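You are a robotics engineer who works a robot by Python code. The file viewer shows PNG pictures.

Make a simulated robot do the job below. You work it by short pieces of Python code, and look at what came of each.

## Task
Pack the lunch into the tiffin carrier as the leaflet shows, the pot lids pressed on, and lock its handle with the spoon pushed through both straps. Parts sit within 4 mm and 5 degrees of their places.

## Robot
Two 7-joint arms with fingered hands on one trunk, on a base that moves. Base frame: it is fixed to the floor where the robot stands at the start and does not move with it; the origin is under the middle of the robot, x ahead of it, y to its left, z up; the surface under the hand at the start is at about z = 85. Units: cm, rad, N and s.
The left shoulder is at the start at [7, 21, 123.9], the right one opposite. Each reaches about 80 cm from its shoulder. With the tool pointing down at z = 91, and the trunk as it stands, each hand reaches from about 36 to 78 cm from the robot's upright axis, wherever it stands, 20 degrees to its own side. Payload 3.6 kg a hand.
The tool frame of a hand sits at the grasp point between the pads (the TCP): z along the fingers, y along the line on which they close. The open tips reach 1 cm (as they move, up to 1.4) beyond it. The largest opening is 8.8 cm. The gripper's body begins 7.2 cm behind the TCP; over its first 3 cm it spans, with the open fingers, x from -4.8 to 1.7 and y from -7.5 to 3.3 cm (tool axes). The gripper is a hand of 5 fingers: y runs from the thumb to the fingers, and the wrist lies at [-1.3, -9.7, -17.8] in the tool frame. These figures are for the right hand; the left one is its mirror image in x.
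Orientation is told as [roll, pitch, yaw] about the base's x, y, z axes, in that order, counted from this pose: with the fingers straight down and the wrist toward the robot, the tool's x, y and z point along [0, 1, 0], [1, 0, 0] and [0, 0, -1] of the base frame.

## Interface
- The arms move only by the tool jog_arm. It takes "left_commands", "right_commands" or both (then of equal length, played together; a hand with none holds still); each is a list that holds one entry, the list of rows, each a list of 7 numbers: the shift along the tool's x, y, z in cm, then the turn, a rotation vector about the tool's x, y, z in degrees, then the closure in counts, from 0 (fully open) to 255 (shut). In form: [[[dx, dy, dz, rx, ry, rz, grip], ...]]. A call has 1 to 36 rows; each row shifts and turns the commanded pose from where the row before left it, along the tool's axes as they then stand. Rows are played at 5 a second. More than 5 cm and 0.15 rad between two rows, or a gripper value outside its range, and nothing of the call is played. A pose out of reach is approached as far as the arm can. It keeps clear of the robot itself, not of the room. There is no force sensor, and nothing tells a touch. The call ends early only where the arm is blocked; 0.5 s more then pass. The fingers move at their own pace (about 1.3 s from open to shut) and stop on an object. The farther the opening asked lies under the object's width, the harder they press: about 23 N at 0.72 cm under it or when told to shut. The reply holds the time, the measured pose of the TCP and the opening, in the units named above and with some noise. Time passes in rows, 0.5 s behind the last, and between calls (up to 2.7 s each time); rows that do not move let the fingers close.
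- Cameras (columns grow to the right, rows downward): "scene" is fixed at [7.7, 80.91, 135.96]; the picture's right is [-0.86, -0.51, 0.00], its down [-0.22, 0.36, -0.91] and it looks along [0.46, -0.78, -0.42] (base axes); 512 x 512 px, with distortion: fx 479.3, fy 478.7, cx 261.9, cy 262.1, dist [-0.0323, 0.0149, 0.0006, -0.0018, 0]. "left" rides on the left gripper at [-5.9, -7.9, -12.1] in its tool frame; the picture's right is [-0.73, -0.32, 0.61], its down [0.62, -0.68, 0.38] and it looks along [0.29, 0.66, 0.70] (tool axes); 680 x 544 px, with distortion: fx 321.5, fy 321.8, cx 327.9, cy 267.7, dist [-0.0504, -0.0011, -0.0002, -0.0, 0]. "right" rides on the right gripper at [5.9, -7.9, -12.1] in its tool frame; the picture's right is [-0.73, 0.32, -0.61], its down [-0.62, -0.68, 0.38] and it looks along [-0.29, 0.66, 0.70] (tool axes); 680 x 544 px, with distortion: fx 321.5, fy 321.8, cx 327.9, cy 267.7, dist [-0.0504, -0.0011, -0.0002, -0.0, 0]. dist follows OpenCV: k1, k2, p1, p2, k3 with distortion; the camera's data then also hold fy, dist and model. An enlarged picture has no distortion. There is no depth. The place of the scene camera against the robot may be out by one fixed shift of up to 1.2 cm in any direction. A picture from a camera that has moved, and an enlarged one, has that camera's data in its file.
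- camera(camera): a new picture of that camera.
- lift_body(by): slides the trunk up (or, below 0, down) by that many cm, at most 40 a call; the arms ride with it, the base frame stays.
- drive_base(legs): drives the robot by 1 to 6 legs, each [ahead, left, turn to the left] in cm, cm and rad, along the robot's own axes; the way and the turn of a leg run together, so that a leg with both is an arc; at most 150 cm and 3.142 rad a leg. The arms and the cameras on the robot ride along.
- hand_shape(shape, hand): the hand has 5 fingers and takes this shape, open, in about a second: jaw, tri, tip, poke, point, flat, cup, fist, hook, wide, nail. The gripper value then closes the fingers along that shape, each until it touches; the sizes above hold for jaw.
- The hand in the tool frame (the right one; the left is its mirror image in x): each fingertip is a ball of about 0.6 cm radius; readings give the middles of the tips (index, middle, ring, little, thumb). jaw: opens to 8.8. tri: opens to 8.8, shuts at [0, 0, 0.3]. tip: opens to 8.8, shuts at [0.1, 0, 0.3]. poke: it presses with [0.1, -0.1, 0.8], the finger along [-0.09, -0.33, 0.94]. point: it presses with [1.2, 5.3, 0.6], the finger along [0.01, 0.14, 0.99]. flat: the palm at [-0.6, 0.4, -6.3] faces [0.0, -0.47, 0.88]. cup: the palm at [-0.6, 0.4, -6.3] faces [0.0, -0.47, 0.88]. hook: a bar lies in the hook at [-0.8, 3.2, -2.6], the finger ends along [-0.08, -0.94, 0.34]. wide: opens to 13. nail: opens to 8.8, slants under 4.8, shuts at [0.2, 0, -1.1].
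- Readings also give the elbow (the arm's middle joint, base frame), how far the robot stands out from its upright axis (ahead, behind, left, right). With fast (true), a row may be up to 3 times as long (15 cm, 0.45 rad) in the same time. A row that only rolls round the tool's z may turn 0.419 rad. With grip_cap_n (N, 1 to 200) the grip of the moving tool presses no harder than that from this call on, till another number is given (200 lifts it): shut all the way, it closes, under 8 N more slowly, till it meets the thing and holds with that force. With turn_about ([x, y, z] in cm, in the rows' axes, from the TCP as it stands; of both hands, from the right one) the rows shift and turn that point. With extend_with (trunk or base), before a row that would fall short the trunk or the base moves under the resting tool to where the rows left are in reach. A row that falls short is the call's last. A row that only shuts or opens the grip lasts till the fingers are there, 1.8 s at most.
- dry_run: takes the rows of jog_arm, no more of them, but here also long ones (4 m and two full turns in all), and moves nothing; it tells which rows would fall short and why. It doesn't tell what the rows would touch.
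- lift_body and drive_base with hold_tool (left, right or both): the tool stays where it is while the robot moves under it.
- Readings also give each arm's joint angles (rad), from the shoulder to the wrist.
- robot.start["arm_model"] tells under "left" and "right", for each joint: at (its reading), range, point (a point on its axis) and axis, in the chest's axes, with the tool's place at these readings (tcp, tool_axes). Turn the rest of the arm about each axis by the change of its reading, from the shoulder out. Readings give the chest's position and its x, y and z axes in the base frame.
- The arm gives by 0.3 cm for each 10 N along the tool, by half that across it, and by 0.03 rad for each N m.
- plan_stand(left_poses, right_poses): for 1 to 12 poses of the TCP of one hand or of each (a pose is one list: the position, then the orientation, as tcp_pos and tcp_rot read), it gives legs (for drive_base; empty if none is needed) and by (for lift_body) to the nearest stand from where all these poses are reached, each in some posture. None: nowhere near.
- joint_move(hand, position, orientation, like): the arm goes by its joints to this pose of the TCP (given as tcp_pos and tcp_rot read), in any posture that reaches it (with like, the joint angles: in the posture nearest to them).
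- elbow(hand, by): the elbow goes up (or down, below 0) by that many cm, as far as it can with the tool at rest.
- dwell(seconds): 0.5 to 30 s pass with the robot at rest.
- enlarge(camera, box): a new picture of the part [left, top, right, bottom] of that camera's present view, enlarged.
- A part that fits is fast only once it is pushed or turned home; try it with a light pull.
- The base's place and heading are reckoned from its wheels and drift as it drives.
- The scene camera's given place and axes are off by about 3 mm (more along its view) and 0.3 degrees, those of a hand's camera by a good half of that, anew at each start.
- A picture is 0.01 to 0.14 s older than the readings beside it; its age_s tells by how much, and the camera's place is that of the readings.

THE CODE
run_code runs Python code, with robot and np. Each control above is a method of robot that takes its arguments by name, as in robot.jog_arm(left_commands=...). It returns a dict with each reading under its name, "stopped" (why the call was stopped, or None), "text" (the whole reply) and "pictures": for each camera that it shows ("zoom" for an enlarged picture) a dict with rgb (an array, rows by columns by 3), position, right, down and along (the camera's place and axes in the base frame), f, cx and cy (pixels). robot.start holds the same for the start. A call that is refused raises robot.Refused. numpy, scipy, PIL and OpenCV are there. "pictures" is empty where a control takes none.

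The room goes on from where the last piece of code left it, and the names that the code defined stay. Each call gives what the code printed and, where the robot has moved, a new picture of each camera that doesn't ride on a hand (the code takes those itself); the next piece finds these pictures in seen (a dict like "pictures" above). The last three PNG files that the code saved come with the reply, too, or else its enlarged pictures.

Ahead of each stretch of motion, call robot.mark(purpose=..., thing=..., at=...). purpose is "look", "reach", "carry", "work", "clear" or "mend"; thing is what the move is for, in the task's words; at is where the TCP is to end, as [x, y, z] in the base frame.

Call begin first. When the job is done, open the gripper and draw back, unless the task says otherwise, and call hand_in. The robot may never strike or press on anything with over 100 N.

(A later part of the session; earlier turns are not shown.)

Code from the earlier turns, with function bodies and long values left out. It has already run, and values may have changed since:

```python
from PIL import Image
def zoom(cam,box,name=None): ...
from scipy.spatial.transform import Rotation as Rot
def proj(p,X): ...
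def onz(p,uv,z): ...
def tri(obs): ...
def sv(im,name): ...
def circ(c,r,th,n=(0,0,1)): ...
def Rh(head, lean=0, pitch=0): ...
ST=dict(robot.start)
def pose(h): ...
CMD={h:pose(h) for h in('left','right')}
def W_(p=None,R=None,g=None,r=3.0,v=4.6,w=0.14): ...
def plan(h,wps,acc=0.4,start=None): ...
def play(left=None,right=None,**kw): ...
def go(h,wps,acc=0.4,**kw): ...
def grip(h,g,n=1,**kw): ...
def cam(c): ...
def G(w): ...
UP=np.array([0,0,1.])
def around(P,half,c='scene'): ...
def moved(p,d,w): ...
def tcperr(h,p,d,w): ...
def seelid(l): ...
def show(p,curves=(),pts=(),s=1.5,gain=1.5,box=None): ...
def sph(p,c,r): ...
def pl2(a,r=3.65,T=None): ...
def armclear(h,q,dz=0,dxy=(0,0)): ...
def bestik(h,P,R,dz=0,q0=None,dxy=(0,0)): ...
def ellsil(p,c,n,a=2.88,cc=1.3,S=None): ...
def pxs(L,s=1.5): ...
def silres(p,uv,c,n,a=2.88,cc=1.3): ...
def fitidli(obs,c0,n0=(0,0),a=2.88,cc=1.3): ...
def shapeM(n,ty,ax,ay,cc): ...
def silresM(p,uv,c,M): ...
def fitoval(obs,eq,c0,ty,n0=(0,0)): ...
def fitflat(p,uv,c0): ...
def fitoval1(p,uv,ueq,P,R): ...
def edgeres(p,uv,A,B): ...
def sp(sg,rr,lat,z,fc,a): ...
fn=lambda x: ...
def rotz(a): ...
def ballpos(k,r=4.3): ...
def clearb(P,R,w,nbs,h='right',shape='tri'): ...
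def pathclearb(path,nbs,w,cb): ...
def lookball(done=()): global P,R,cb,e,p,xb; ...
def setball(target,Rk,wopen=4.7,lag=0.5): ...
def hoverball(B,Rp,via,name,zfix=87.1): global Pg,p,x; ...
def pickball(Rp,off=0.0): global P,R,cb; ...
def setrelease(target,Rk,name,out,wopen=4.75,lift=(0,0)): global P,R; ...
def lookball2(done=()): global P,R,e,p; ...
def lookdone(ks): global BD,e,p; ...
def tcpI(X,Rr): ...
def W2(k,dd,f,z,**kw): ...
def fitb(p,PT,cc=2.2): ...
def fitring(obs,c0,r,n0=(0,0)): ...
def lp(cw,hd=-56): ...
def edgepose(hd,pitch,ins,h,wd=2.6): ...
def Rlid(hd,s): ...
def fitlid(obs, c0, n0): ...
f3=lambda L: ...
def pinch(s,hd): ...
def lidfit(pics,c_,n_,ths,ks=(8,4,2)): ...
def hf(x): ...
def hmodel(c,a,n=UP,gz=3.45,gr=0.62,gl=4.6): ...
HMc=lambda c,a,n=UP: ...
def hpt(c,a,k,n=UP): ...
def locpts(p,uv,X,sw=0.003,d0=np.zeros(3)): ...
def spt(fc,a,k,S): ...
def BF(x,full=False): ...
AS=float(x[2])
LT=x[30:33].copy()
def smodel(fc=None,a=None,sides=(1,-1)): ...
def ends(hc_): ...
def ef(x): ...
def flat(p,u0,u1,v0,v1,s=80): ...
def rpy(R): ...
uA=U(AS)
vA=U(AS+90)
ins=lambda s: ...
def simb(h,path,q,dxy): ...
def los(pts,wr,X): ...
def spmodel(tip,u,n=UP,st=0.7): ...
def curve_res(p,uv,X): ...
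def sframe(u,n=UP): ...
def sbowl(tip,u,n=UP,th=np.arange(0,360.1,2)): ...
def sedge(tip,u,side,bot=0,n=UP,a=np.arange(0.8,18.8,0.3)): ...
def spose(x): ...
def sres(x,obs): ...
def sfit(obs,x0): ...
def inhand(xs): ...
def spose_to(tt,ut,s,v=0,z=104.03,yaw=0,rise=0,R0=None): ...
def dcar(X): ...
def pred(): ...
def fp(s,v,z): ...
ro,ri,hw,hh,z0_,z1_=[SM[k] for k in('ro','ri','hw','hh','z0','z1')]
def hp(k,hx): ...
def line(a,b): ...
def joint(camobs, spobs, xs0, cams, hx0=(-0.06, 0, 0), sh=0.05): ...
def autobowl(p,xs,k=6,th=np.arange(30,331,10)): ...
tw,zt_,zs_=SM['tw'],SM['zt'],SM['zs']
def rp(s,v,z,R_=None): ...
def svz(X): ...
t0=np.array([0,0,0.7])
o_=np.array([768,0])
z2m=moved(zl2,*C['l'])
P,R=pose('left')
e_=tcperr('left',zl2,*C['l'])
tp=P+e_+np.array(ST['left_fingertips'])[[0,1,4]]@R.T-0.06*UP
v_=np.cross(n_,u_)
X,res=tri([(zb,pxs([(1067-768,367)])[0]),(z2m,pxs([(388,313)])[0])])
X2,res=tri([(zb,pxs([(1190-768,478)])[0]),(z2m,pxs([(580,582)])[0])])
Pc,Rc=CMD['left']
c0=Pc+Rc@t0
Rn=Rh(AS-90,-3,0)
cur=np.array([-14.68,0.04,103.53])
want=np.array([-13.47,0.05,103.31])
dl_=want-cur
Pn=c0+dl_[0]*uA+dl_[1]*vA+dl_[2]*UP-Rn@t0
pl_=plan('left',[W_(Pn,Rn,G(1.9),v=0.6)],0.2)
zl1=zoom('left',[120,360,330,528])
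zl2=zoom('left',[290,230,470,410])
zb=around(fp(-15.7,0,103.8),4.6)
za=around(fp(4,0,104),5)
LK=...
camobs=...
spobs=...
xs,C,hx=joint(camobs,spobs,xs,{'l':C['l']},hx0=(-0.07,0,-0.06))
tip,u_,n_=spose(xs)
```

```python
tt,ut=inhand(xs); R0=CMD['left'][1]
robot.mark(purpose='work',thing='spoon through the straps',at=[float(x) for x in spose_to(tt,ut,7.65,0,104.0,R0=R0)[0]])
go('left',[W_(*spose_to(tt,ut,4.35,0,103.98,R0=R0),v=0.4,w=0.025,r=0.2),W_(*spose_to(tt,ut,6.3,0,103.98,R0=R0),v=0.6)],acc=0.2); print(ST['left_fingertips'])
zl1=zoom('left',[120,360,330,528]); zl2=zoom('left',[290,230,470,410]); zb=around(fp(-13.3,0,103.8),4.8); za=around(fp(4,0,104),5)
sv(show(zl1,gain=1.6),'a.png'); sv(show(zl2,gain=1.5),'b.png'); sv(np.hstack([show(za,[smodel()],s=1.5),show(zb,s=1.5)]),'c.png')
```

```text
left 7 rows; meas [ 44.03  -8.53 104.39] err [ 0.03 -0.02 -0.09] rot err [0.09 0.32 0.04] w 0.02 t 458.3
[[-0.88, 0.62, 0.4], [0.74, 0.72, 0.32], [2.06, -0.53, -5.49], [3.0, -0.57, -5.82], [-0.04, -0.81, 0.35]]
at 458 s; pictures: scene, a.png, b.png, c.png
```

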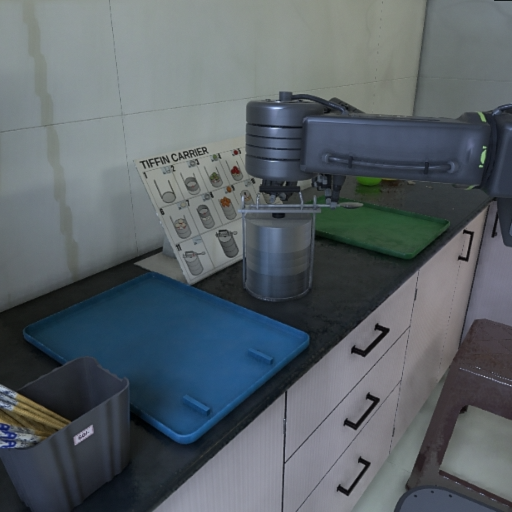

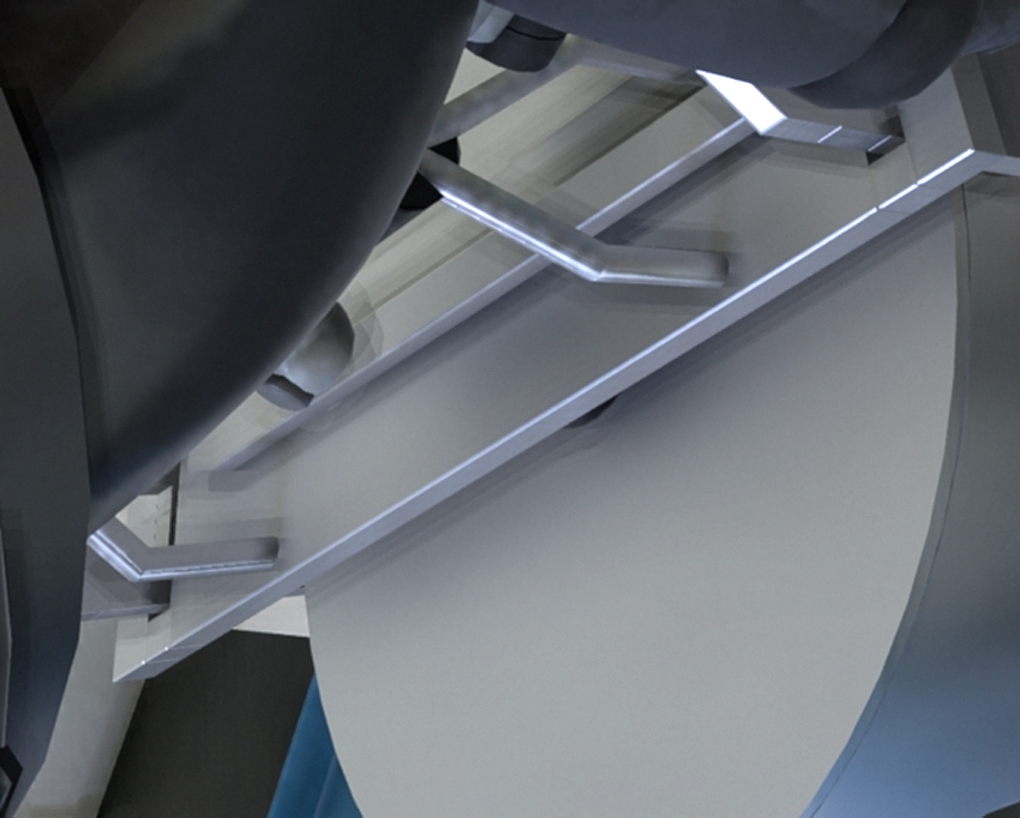

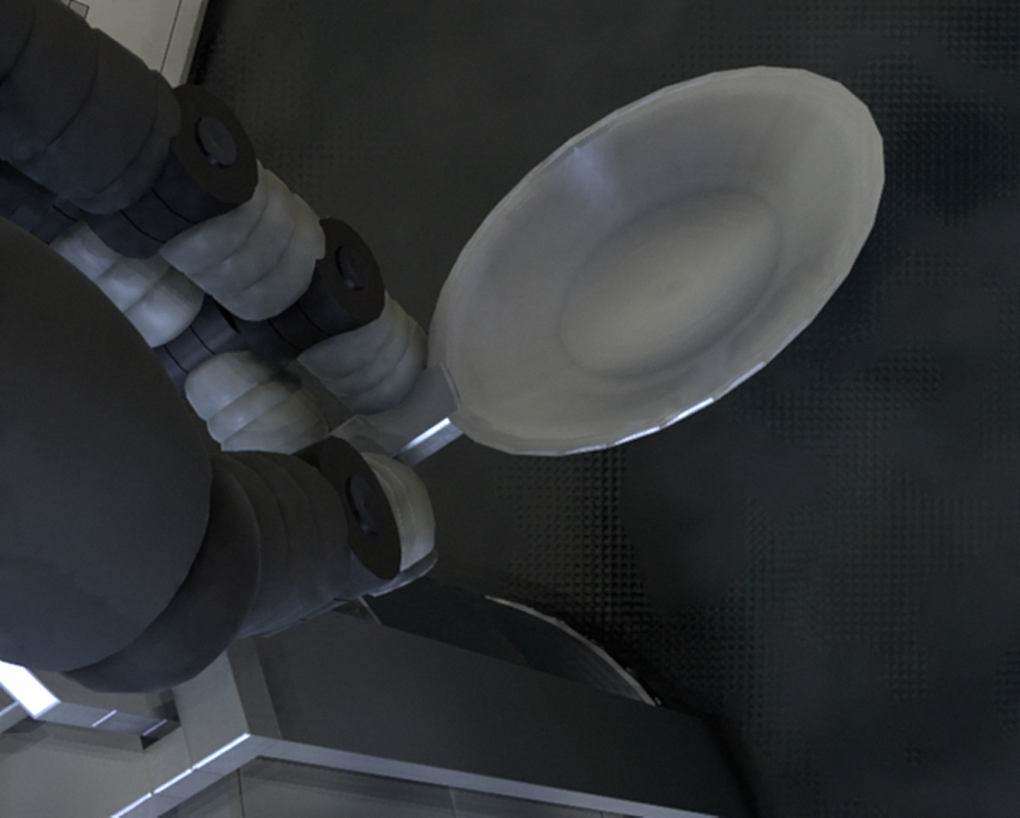

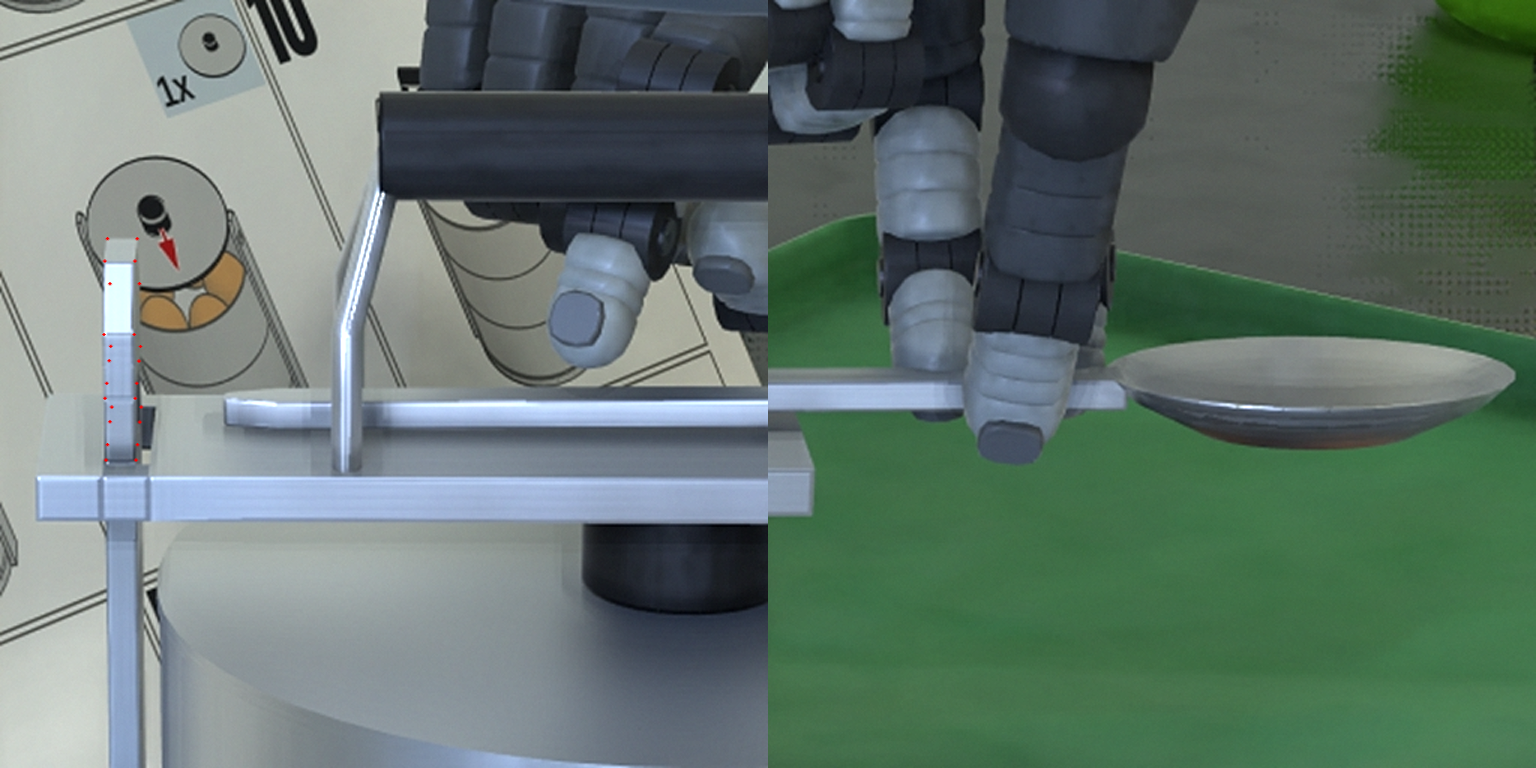

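```python
zl3=zoom('left',[125,430,205,494]); sv(show(zl3,gain=1.8),'a.png')
camobs=[('l',zl1,'pt',pxs([(843,125),(817,142),(787,118),(762,134)]),LK[2:6]),
('l',zl1,'h',pxs([(973,149),(917,184),(877,208),(112,681),(142,663),(165,648),(171,605),(148,620)]),[('L',-1,'W',1),('So',-1,'W',1),('Si',-1,'W',1),('L',1,'W',1),('So',1,'W',1),('Si',1,'W',1),('Si',1,'Sw',1),('So',1,'Sw',1)]),
('l',zl2,'c',pxs([(285,740),(740,815)]),line(fp(-ro,hw,85),fp(-ro,hw,105))),('l',zl1,'c',pxs([(957,260),(950,420),(925,560),(870,710),(307,620),(325,720),(358,810)]),circ(LT,7.06,np.arange(0,361,2.))),
('s',za,'h',pxs([(37,477),(103,477),(150,477)]),[('L',1,'W',1),('So',1,'W',1),('Si',1,'W',1)])]
spobs=[('s',za,'pt',pxs([(225,399),(225,426)]),[(0,.13,0),(0,.13,-.37)]),('s',za,'e',pxs([(420,388),(765,387)]),-1,0),('s',za,'e',pxs([(420,402),(765,400)]),1,0),('s',za,'e',pxs([(420,428),(765,426)]),1,1),
('s',zb,'bowl',pxs(np.array([(1112,365),(1150,348),(1230,338),(1320,337),(1420,344),(1490,358),(1515,374),(1480,395),(1390,408),(1290,409),(1200,403),(1140,391)])-o_)),('s',zb,'e',pxs([(5,369)]),-1,0),('s',zb,'e',pxs([(5,383),(180,382)]),1,0),('s',zb,'e',pxs([(5,410),(180,409)]),1,1),
('l',zl1,'e',pxs([(742,119),(590,219),(520,266),(400,346),(240,450)]),1,0),('l',zl2,'e',pxs([(397,456),(447,420)]),1,0),
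('l',zl2,'bowl',pxs([(428,342),(448,274),(505,196),(586,130),(676,84),(760,66),(822,76),(869,109),(885,170),(866,240),(810,321),(716,400),(614,446),(522,456),(472,439)]))]
xs,C,hx=joint(camobs,spobs,np.r_[fp(6.2,-0.2,103.85),AS,0,0],{'l':C['l']},hx0=(-0.07,0,0.02))
tip,u_,n_=spose(xs); print('at neck',svz(tip-17.6*u_-0.185*n_),'at hole',svz(tip-0.185*n_-13.7*u_))
sv(show(moved(zl3,*C['l']),spmodel(tip,u_,n_)+[smodel()],gain=1.8),'b.png')
```

```text
tip s 6.29 v -0.41 ztop 103.80 | yaw -1.11 rise -0.79 roll 2.7 | sd [0.03 0.04 0.04 0.12 0.13 0.47] handle [-0.05  0.03  0.03] rms 0.70 max 2.8
l [-0.17 -0.29 -0.11] [0.09 0.13 0.21]
at neck [-11.31  -0.06 103.86] at hole [ -7.41  -0.14 103.8 ]
at 458 s; pictures: a.png, b.png
```

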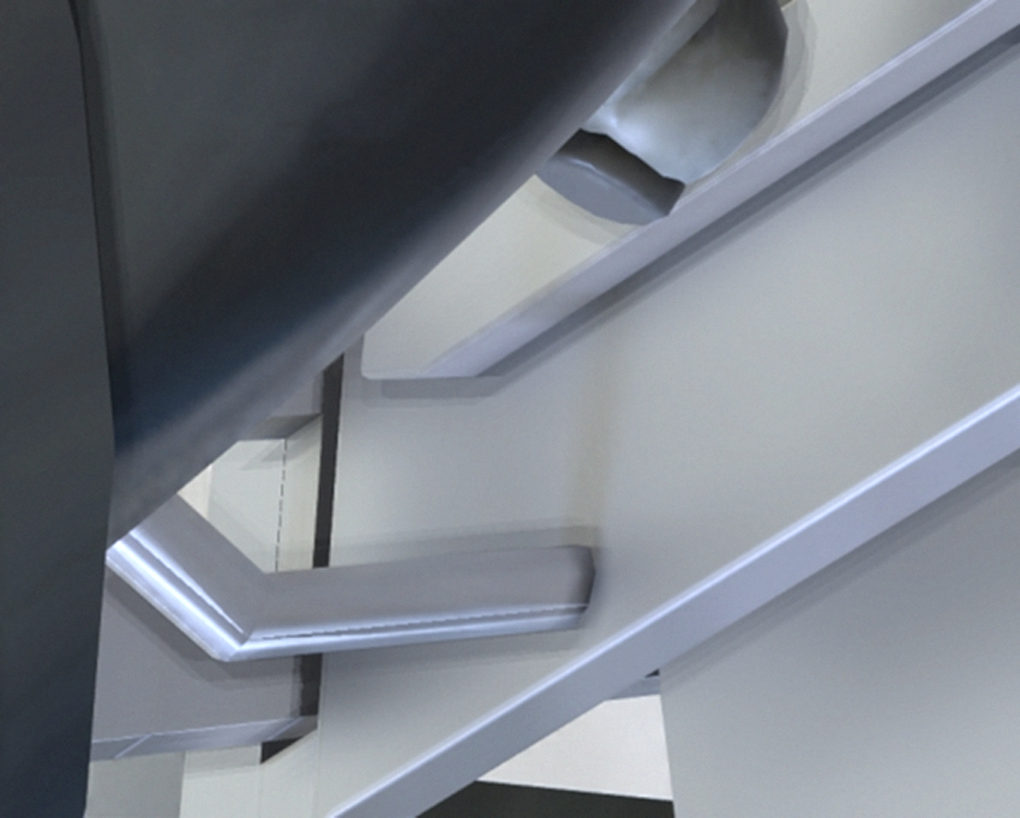

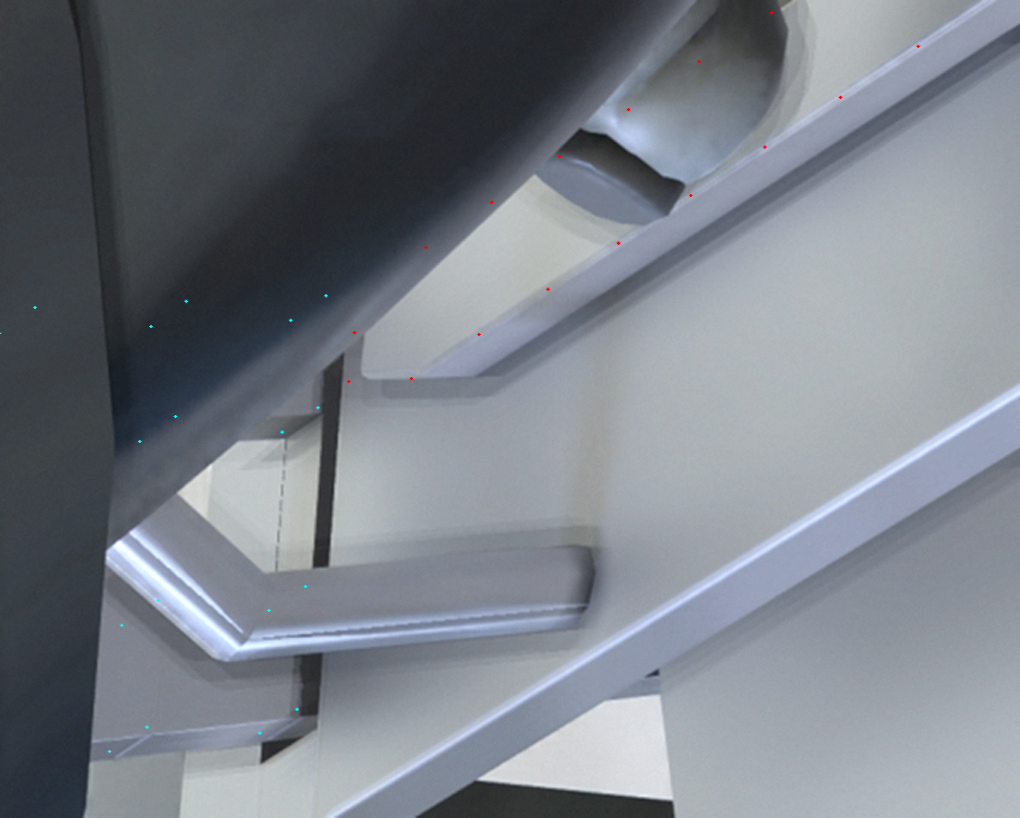

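```python
pa=around(fp(6,0,104),4); pb=zoom('left',[125,430,205,494]); pc=cam('scene')
sv(Image.fromarray(pa['rgb']),'a.png') if 'Image' in globals() else None
sv(Image.fromarray(pb['rgb']),'b.png'); sv(Image.fromarray(pc['rgb']),'c.png')
print(pa['rgb'].shape,pb['rgb'].shape)
tt,ut=inhand(xs); print(tt,ut)
print(pred())
```

```text
Traceback (most recent call last):
  File "code300", line 2, in <module>
    sv(Image.fromarray(pa['rgb']),'a.png') if 'Image' in globals() else None
    ~~^^^^^^^^^^^^^^^^^^^^^^^^^^^^^^^^^^^^
  File "code5", line 53, in sv
    def sv(im,name): Image.fromarray(im).save(name)
                     ~~~~~~~~~~~~~~~^^^^
TypeError: a bytes-like object is required, not 'Image'
at 458 s; pictures: 1084_zoom.png, 1085_zoom.png
```

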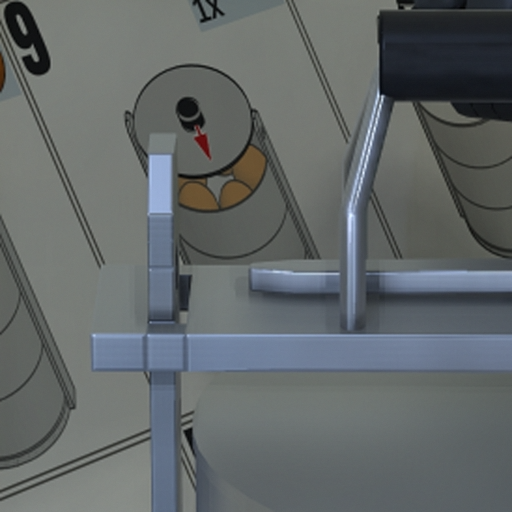

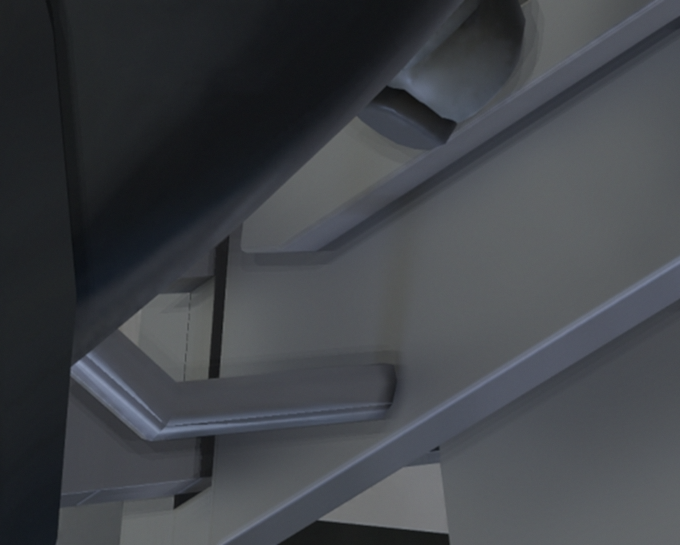

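```python
tt,ut=inhand(xs); print(tt,ut)
P,R=spose_to(tt,ut,6.5,0.15,104.05,0.5,0.3,CMD['left'][1])
print(P-CMD['left'][0], np.degrees(np.linalg.norm(Rot.from_matrix(CMD['left'][1].T@R).as_rotvec())) if 'Rot' in globals() else '')
robot.mark(purpose='work',thing='spoon through the straps',at=[float(x) for x in P])
go('left',[W_(P,R,v=0.3,w=0.012)])
pa=around(fp(4,0,104),5); pb=zoom('left',[125,430,205,494]); pc=zoom('left',[120,360,330,528])
print(pred())
```

```text
[17.38  1.12  0.66] [1.   0.07 0.01]
[ 0.14  0.17 -0.08] 1.9421342626220732
left 4 rows; meas [ 44.16  -8.33 104.51] err [0.02 0.01 0.11] rot err [-0.12  0.04 -0.54] w 0.02 t 459.5
(array([ 58.96,   0.83, 104.05]), array([0.85, 0.52, 0.01]))
at 459 s; pictures: scene, 1089_zoom.png, 1090_zoom.png, 1091_zoom.png
```

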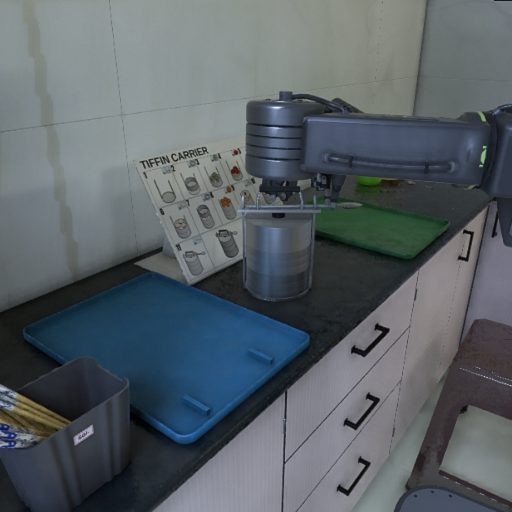

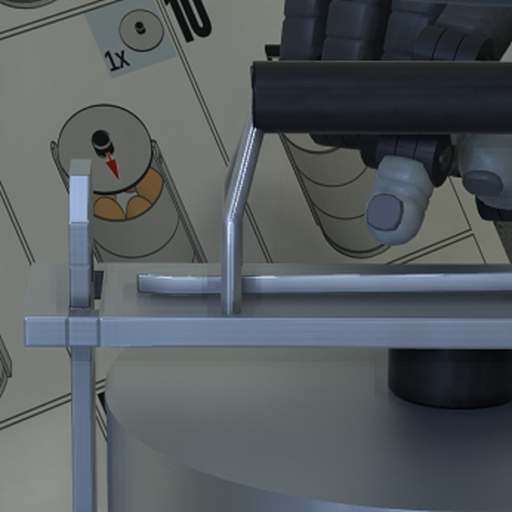

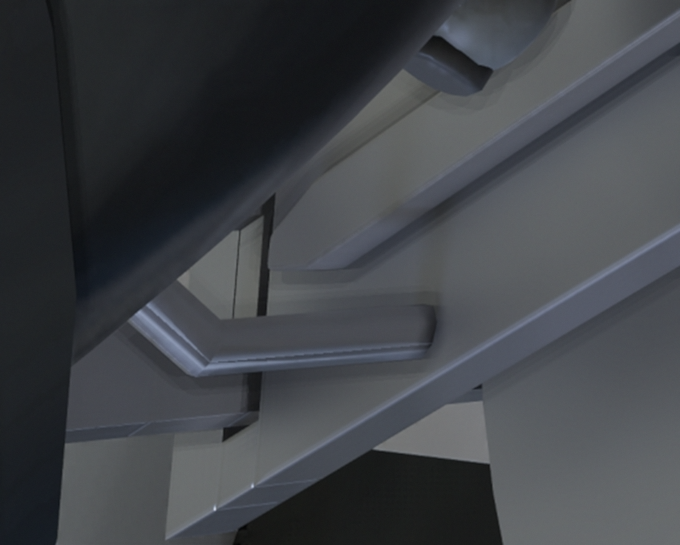

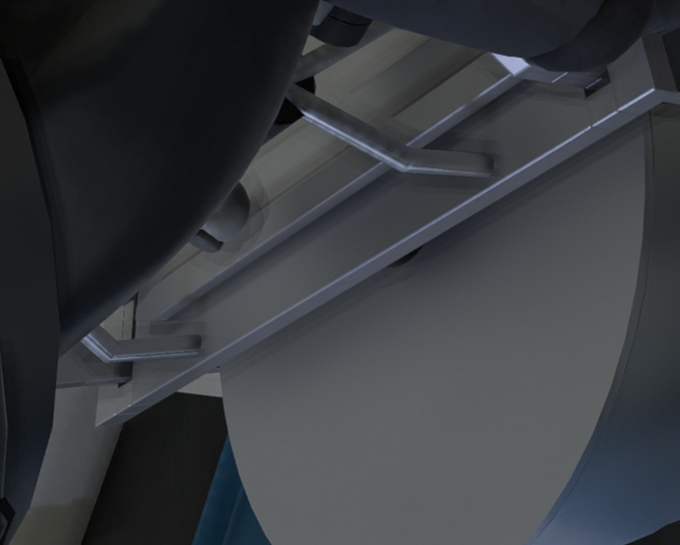

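```python
def rayof(p,uv):
    d=np.array(p['along'])+(uv[0]-p['cx'])/p['f']*np.array(p['right'])+(uv[1]-p['cy'])/p['f']*np.array(p['down'])
    return d/np.linalg.norm(d)
# left-camera: reference points on far strap / plate
for nm,uv,z in [('plate corner top',(167,538),103.40),('post foot',(433,328),103.40),('strap v+ in',(250,412),103.40),('slot corner v+',(261,411),103.40),('slot corner v-',(275,192),103.40),
                ('tip bot v+',(311,270),103.43),('taper bot v+',(360,268),103.43),('tip top v+',(270,268),103.80),('tip top v-',(268,240),103.80),('taper top v-',(325,172),103.80)]:
    print(nm,np.round(svz(onz(pb,uv,z)),2))
print(pb['position'],svz(np.array(pb['position'])))
for nm,uv,z in [('plate corner top',(25,318),103.40),('plate far corner',(33,264),103.40),('post foot',(231,311),103.40),('slot corner v+',(102,299),103.40),('slot corner v-',(104,271),103.40),
                ('tip bot v+',(138,292),103.43),('tip top v+',(138,277),103.80),('shaft bot',(300,293),103.43),('shaft top v-',(300,266),103.8)]:
    print(nm,np.round(svz(onz(pa,uv,z)),2))
im=np.clip(pb['rgb'].astype(float)*2.0,0,255).astype(np.uint8)
sv(np.array(Image.fromarray(im[140:460,150:470]).resize((960,960),Image.BICUBIC)),'a.png')
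im=np.clip(pa['rgb'].astype(float)*1.3,0,255).astype(np.uint8)
sv(np.array(Image.fromarray(im[200:360,10:330]).resize((1280,640),Image.BICUBIC)),'b.png')
```

```text
plate corner top [  9.23   1.52 103.4 ]
post foot [  4.99   1.16 103.4 ]
strap v+ in [  7.93   0.92 103.4 ]
slot corner v+ [  7.74   0.96 103.4 ]
slot corner v- [  7.78  -0.84 103.4 ]
tip bot v+ [  6.98   0.07 103.43]
taper bot v+ [  6.15   0.32 103.43]
tip top v+ [  6.99   0.03 103.8 ]
tip top v- [  7.06  -0.22 103.8 ]
taper top v- [  6.15  -0.47 103.8 ]
[ 34.76  -5.41 116.45] [-17.46   7.25 116.45]
plate corner top [  8.57   1.76 103.4 ]
plate far corner [  8.56  -1.62 103.4 ]
post foot [  4.56   1.31 103.4 ]
slot corner v+ [  7.11   0.59 103.4 ]
slot corner v- [  7.12  -1.18 103.4 ]
tip bot v+ [  6.4    0.24 103.43]
tip top v+ [  6.4    0.42 103.8 ]
shaft bot [  3.21   0.28 103.43]
shaft top v- [  3.2   -0.29 103.8 ]
at 459 s; pictures: a.png, b.png
```

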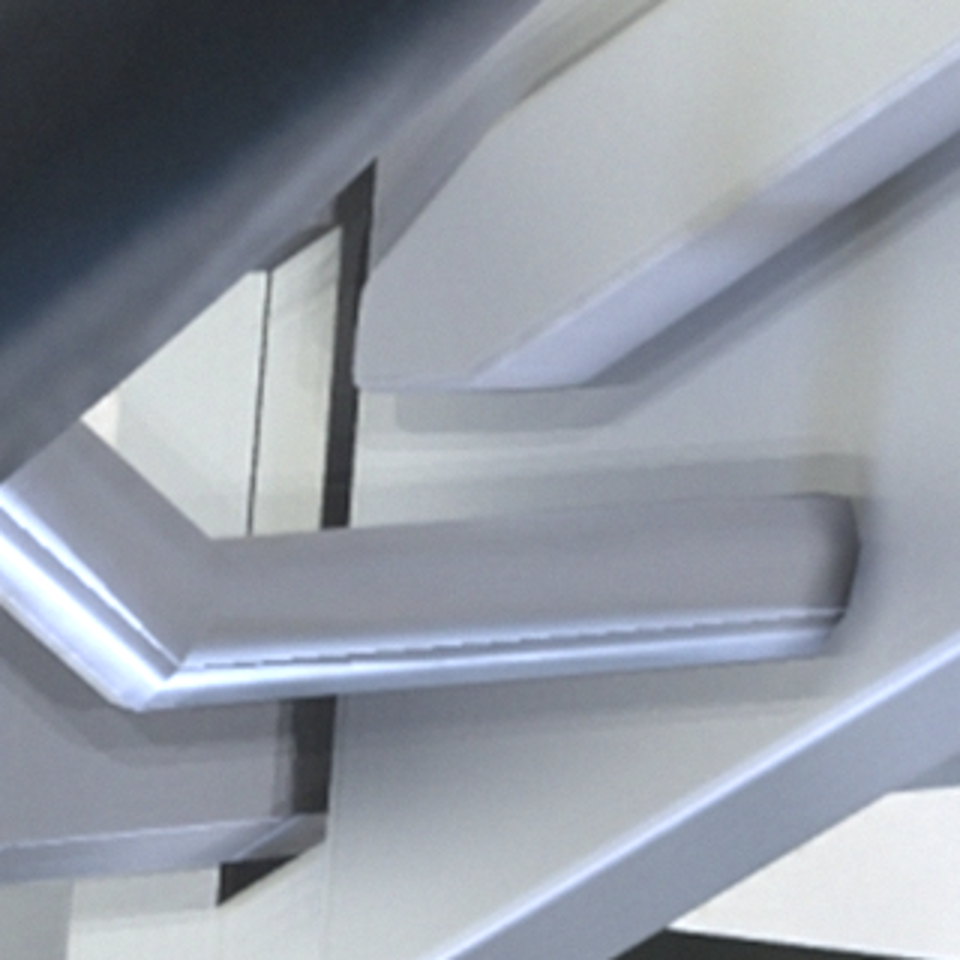

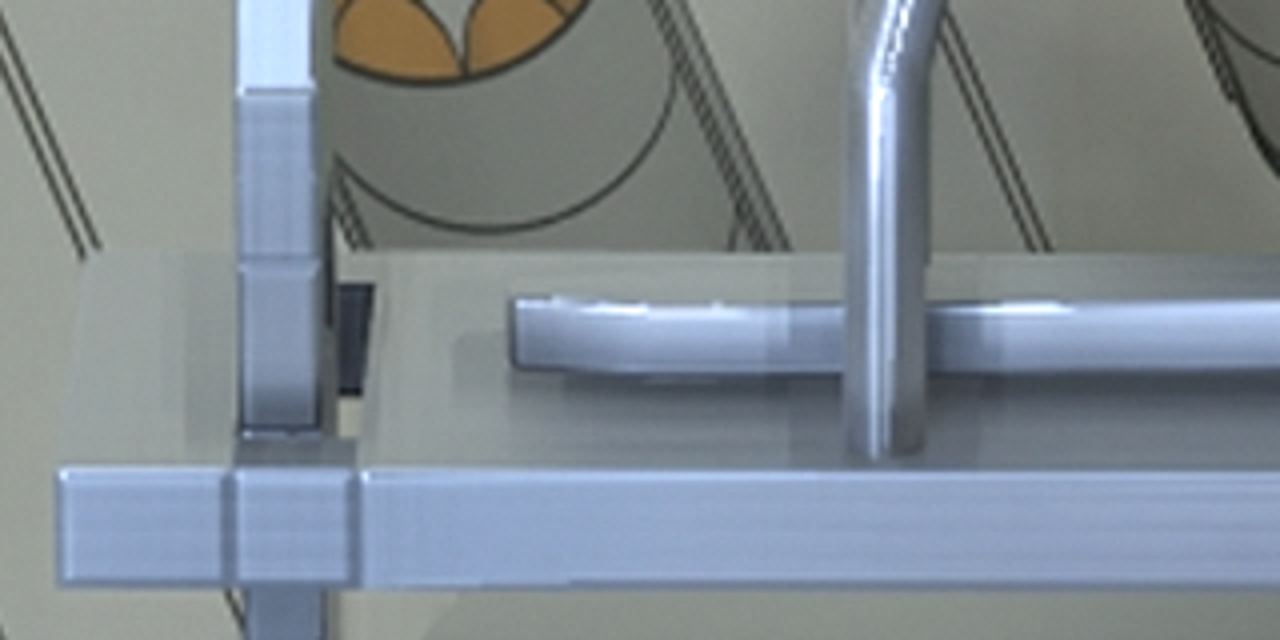

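```python
pd=around(fp(-8,0,104),5)
pe=around(fp(-2,0,104),5)
tipg=fp(6.4,0.1,103.80); ng=fp(-11.2,0.0,103.96); u_=(tipg-ng)/np.linalg.norm(tipg-ng)
for nm,p in [('a',pa),('d',pd),('e',pe)]:
    print(nm,[np.round(proj(p,(tipg-u_*d+vA*0.35+np.array([0,0,-0.37]))[None]),1) for d in ({'a':[1,4,7],'d':[10,12,15],'e':[5,8,11]}[nm])])
im=np.clip(pd['rgb'].astype(float)*1.4,0,255).astype(np.uint8)
sv(np.array(Image.fromarray(im[170:340,0:512]).resize((1536,510),Image.BICUBIC)),'a.png')
im=np.clip(pe['rgb'].astype(float)*1.4,0,255).astype(np.uint8)
sv(np.array(Image.fromarray(im[170:340,0:512]).resize((1536,510),Image.BICUBIC)),'b.png')
```

```text
a [array([[188.7, 295. ]]), array([[340.9, 293.7]]), array([[493. , 292.4]])]
d [array([[ 37.9, 291.9]]), array([[138.9, 291. ]]), array([[290.4, 289.7]])]
e [array([[ 88.4, 293.6]]), array([[240.3, 292.3]]), array([[392.1, 291. ]])]
at 459 s; pictures: a.png, b.png
```

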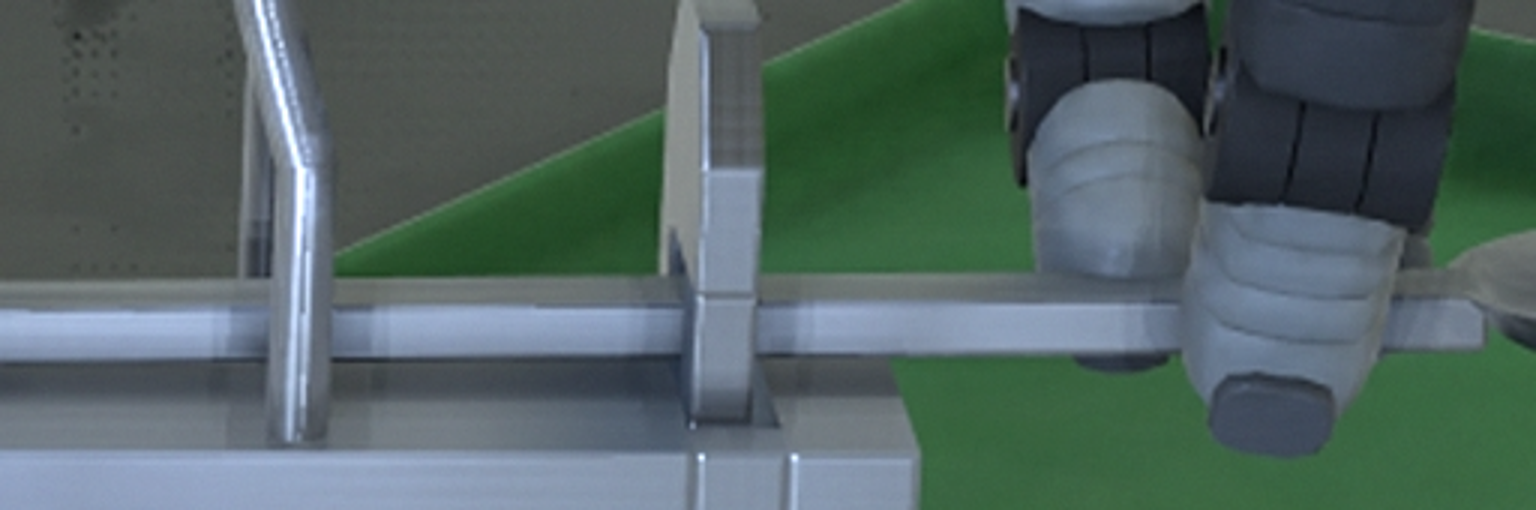

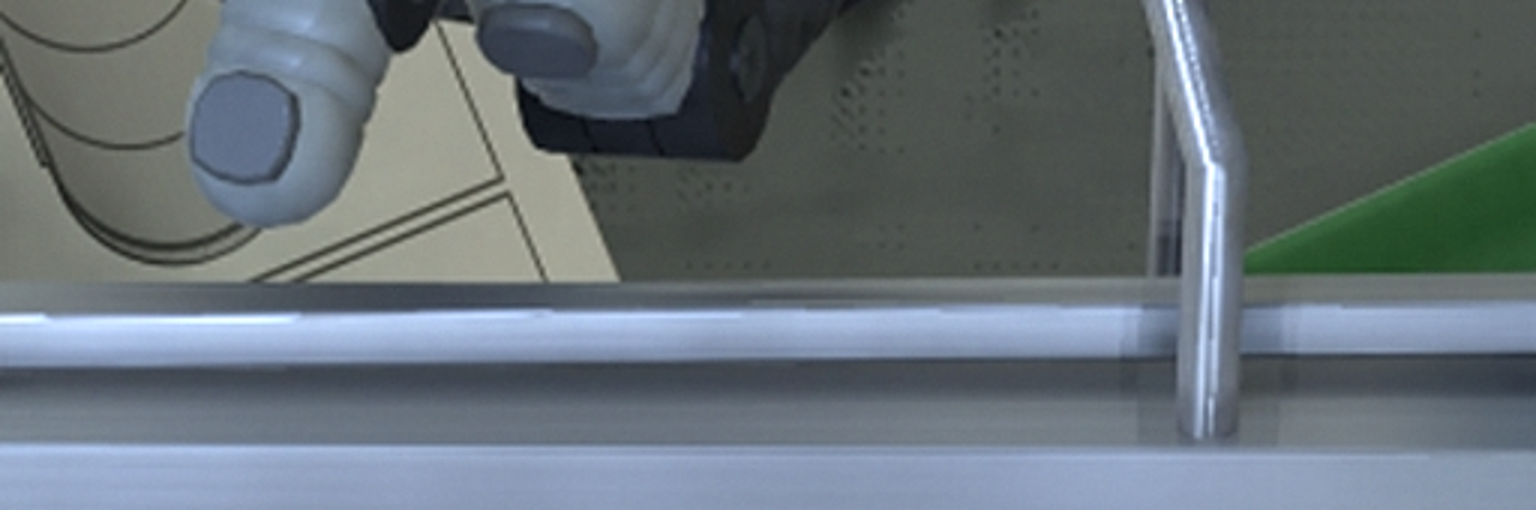

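```python
P0,R0=CMD['left']
gp=fp(-11.2,0,103.78)
dR=Rot.from_rotvec(-vA*np.radians(1.1)).as_matrix()
print('tip lift',(dR@(uA*17.6))[2])
P=gp+dR@(P0-gp)+uA*0.7+np.array([0,0,-0.05]); R=dR@R0
robot.mark(purpose='work',thing='spoon through the straps',at=[float(x) for x in P])
go('left',[W_(P,R,v=0.3,w=0.012)])
pa=around(fp(4,0,104),5); pb=zoom('left',[125,430,205,494]); pd=around(fp(-8,0,104),5)
im=np.clip(pb['rgb'].astype(float)*2.0,0,255).astype(np.uint8)
sv(im,'a.png')
im=np.clip(pa['rgb'].astype(float)*1.3,0,255).astype(np.uint8)
sv(np.array(Image.fromarray(im[200:360,10:330]).resize((1280,640),Image.BICUBIC)),'b.png')
im=np.clip(pd['rgb'].astype(float)*1.4,0,255).astype(np.uint8)
sv(np.array(Image.fromarray(im[170:340,0:512]).resize((1536,510),Image.BICUBIC)),'c.png')
```

```text
tip lift 0.3378749862345382
left 3 rows; meas [ 44.77  -8.05 104.33] err [ 0.04 -0.07 -0.03] rot err [-0.09  0.14 -0.2 ] w 0.02 t 460.7
at 461 s; pictures: scene, a.png, b.png, c.png
```

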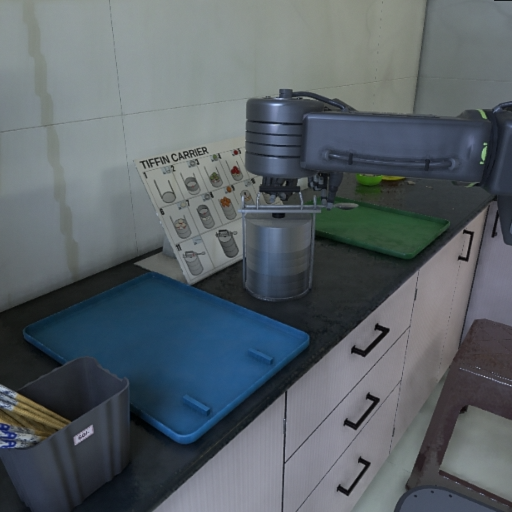

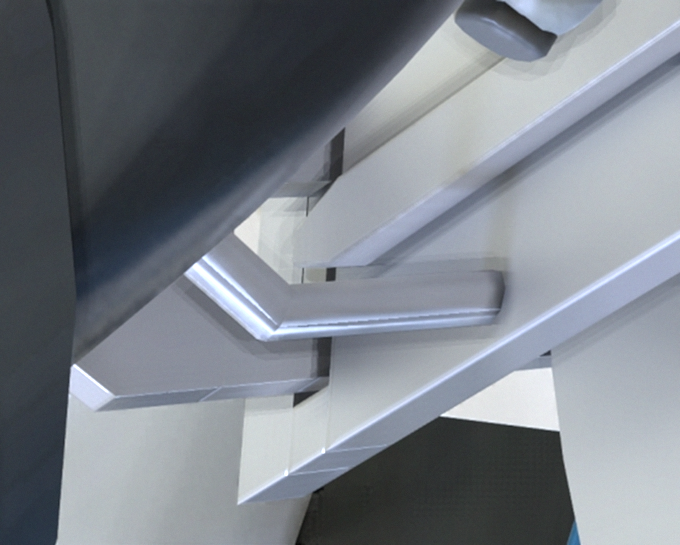

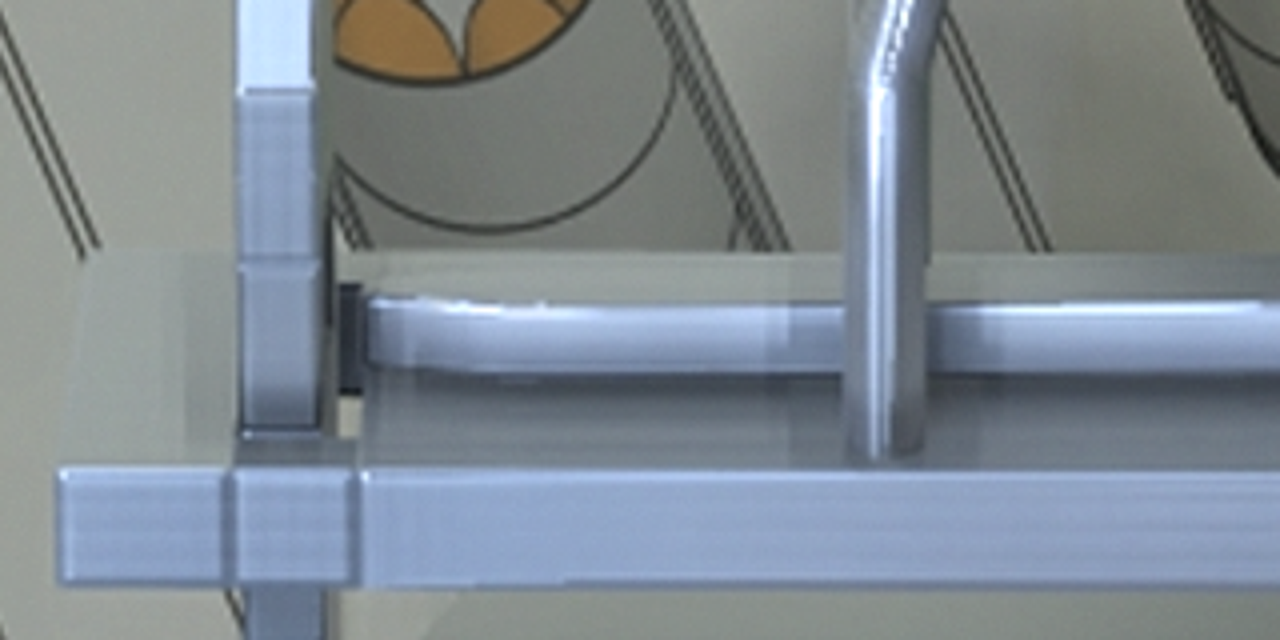

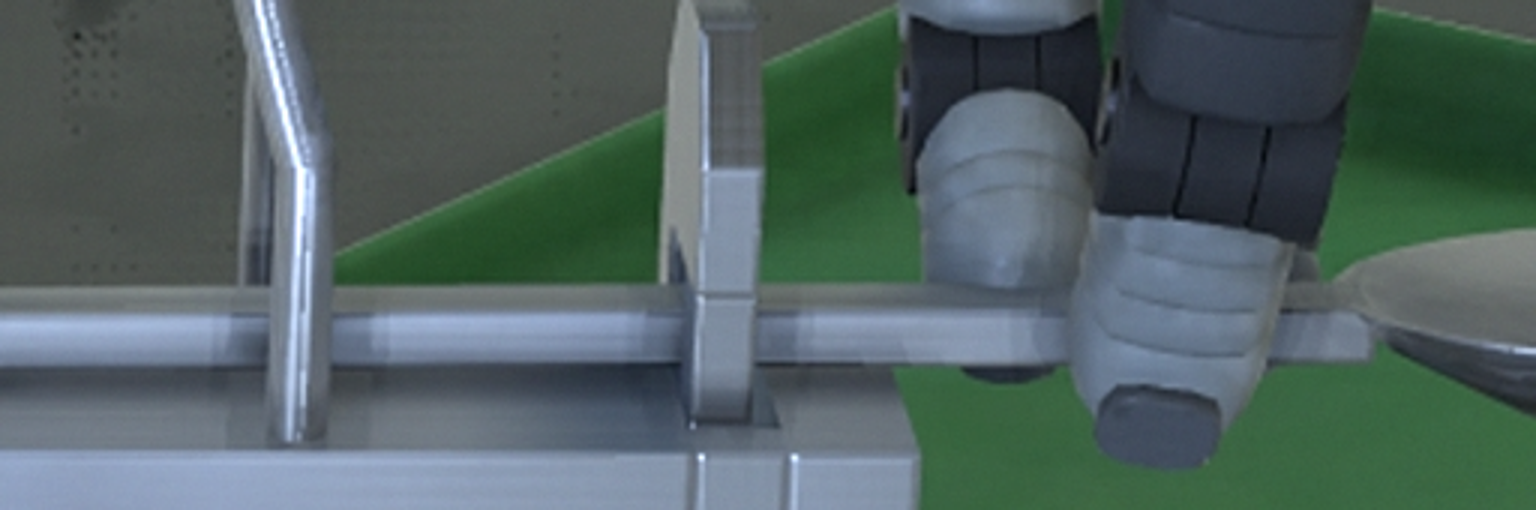

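```python
P0,R0=CMD['left']
gp=fp(-10.5,0,103.72)
dR=Rot.from_rotvec(-vA*np.radians(1.0)).as_matrix()
P=gp+dR@(P0-gp)+uA*0.36+np.array([0,0,-0.03]); R=dR@R0
robot.mark(purpose='work',thing='spoon through the straps',at=[float(x) for x in P])
go('left',[W_(P,R,v=0.2,w=0.012)])
def look3():
    global pa,pb,pd
    pa=around(fp(4,0,104),5); pb=zoom('left',[125,430,205,494]); pd=around(fp(-8,0,104),5)
    im=np.clip(pb['rgb'].astype(float)*2.0,0,255).astype(np.uint8)
    sv(im,'a.png')
    im=np.clip(pa['rgb'].astype(float)*1.3,0,255).astype(np.uint8)
    sv(np.array(Image.fromarray(im[200:360,10:330]).resize((1280,640),Image.BICUBIC)),'b.png')
    im=np.clip(pd['rgb'].astype(float)*1.4,0,255).astype(np.uint8)
    sv(np.array(Image.fromarray(im[170:340,0:512]).resize((1536,510),Image.BICUBIC)),'c.png')
look3()
```

```text
left 2 rows; meas [ 45.03  -7.92 104.3 ] err [ 0.   -0.12 -0.03] rot err [ 0.01  0.23 -0.14] w 0.02 t 461.5
at 462 s; pictures: scene, a.png, b.png, c.png
```

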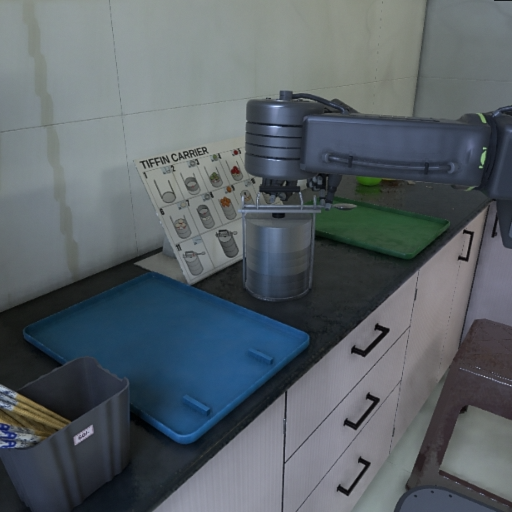

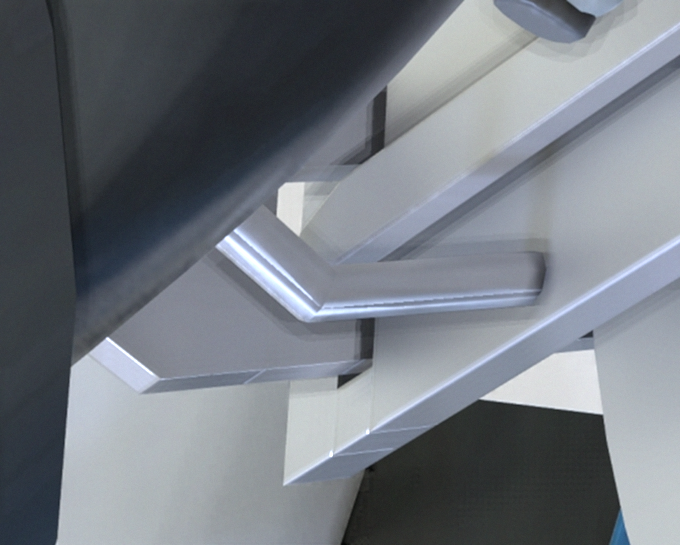

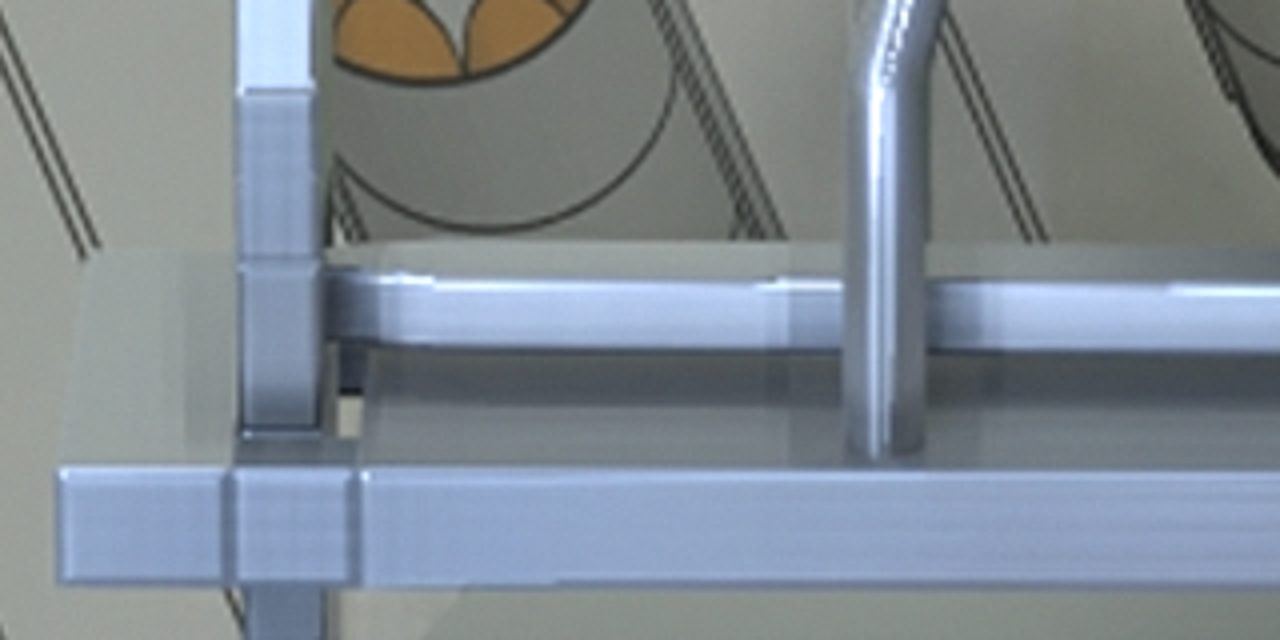

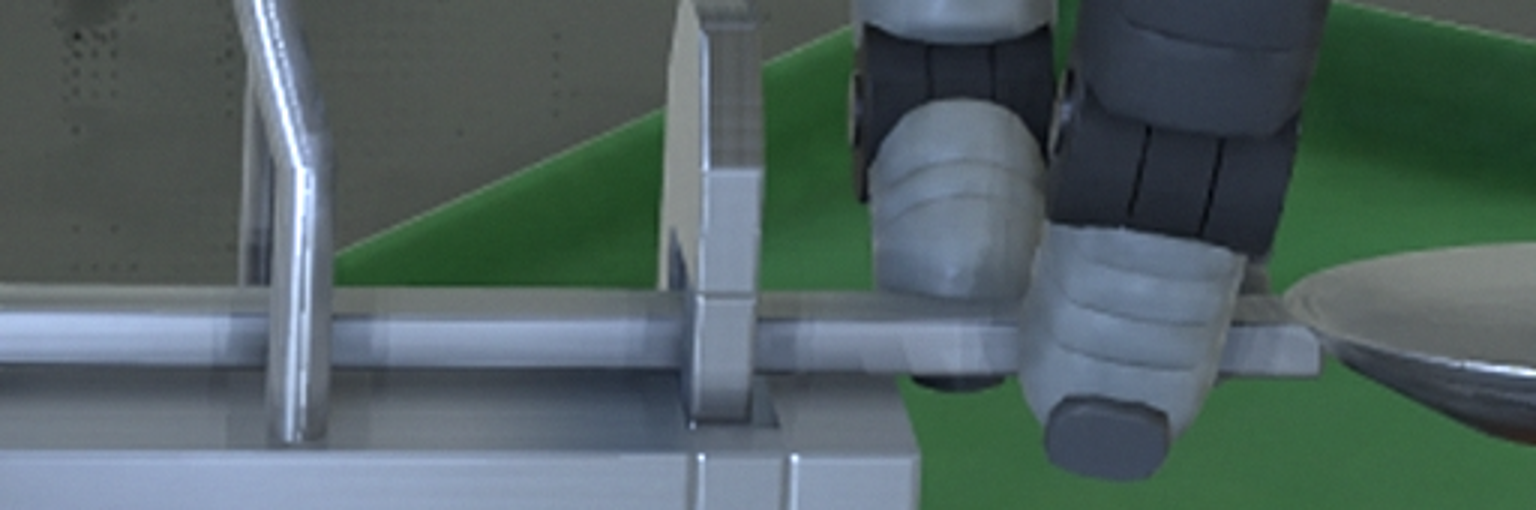

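```python
robot.mark(purpose='clear',thing='spoon',at=[float(x) for x in CMD['left'][0]])
print(G(1.7))
grip('left',G(1.7),3)
look3()
pf=around(fp(-13,0,103.8),4.8)
sv(np.clip(pf['rgb'].astype(float)*1.3,0,255).astype(np.uint8),'a.png')
print({k:v for k,v in ST.items() if 'tip' in k.lower() or 'finger' in k.lower()})
```

```text
205.73863636363637
left 3 rows; meas [ 45.04  -7.94 104.37] err [ 0.01 -0.14  0.04] rot err [ 0.01  0.23 -0.14] w 1.78 t 463.5
{'left_fingertips': [[-0.91, 1.41, 0.36], [0.73, 1.39, 0.31], [2.14, -0.63, -4.58], [3.22, -0.71, -5.23], [0.08, -1.51, 0.17]], 'right_fingertips': [[1.06, 5.24, 0.04], [-0.77, -0.54, -4.75], [-2.15, -0.85, -5.28], [-3.16, -0.79, -5.56], [1.46, 2.58, -2.25]]}
at 464 s; pictures: scene, b.png, c.png, a.png
```

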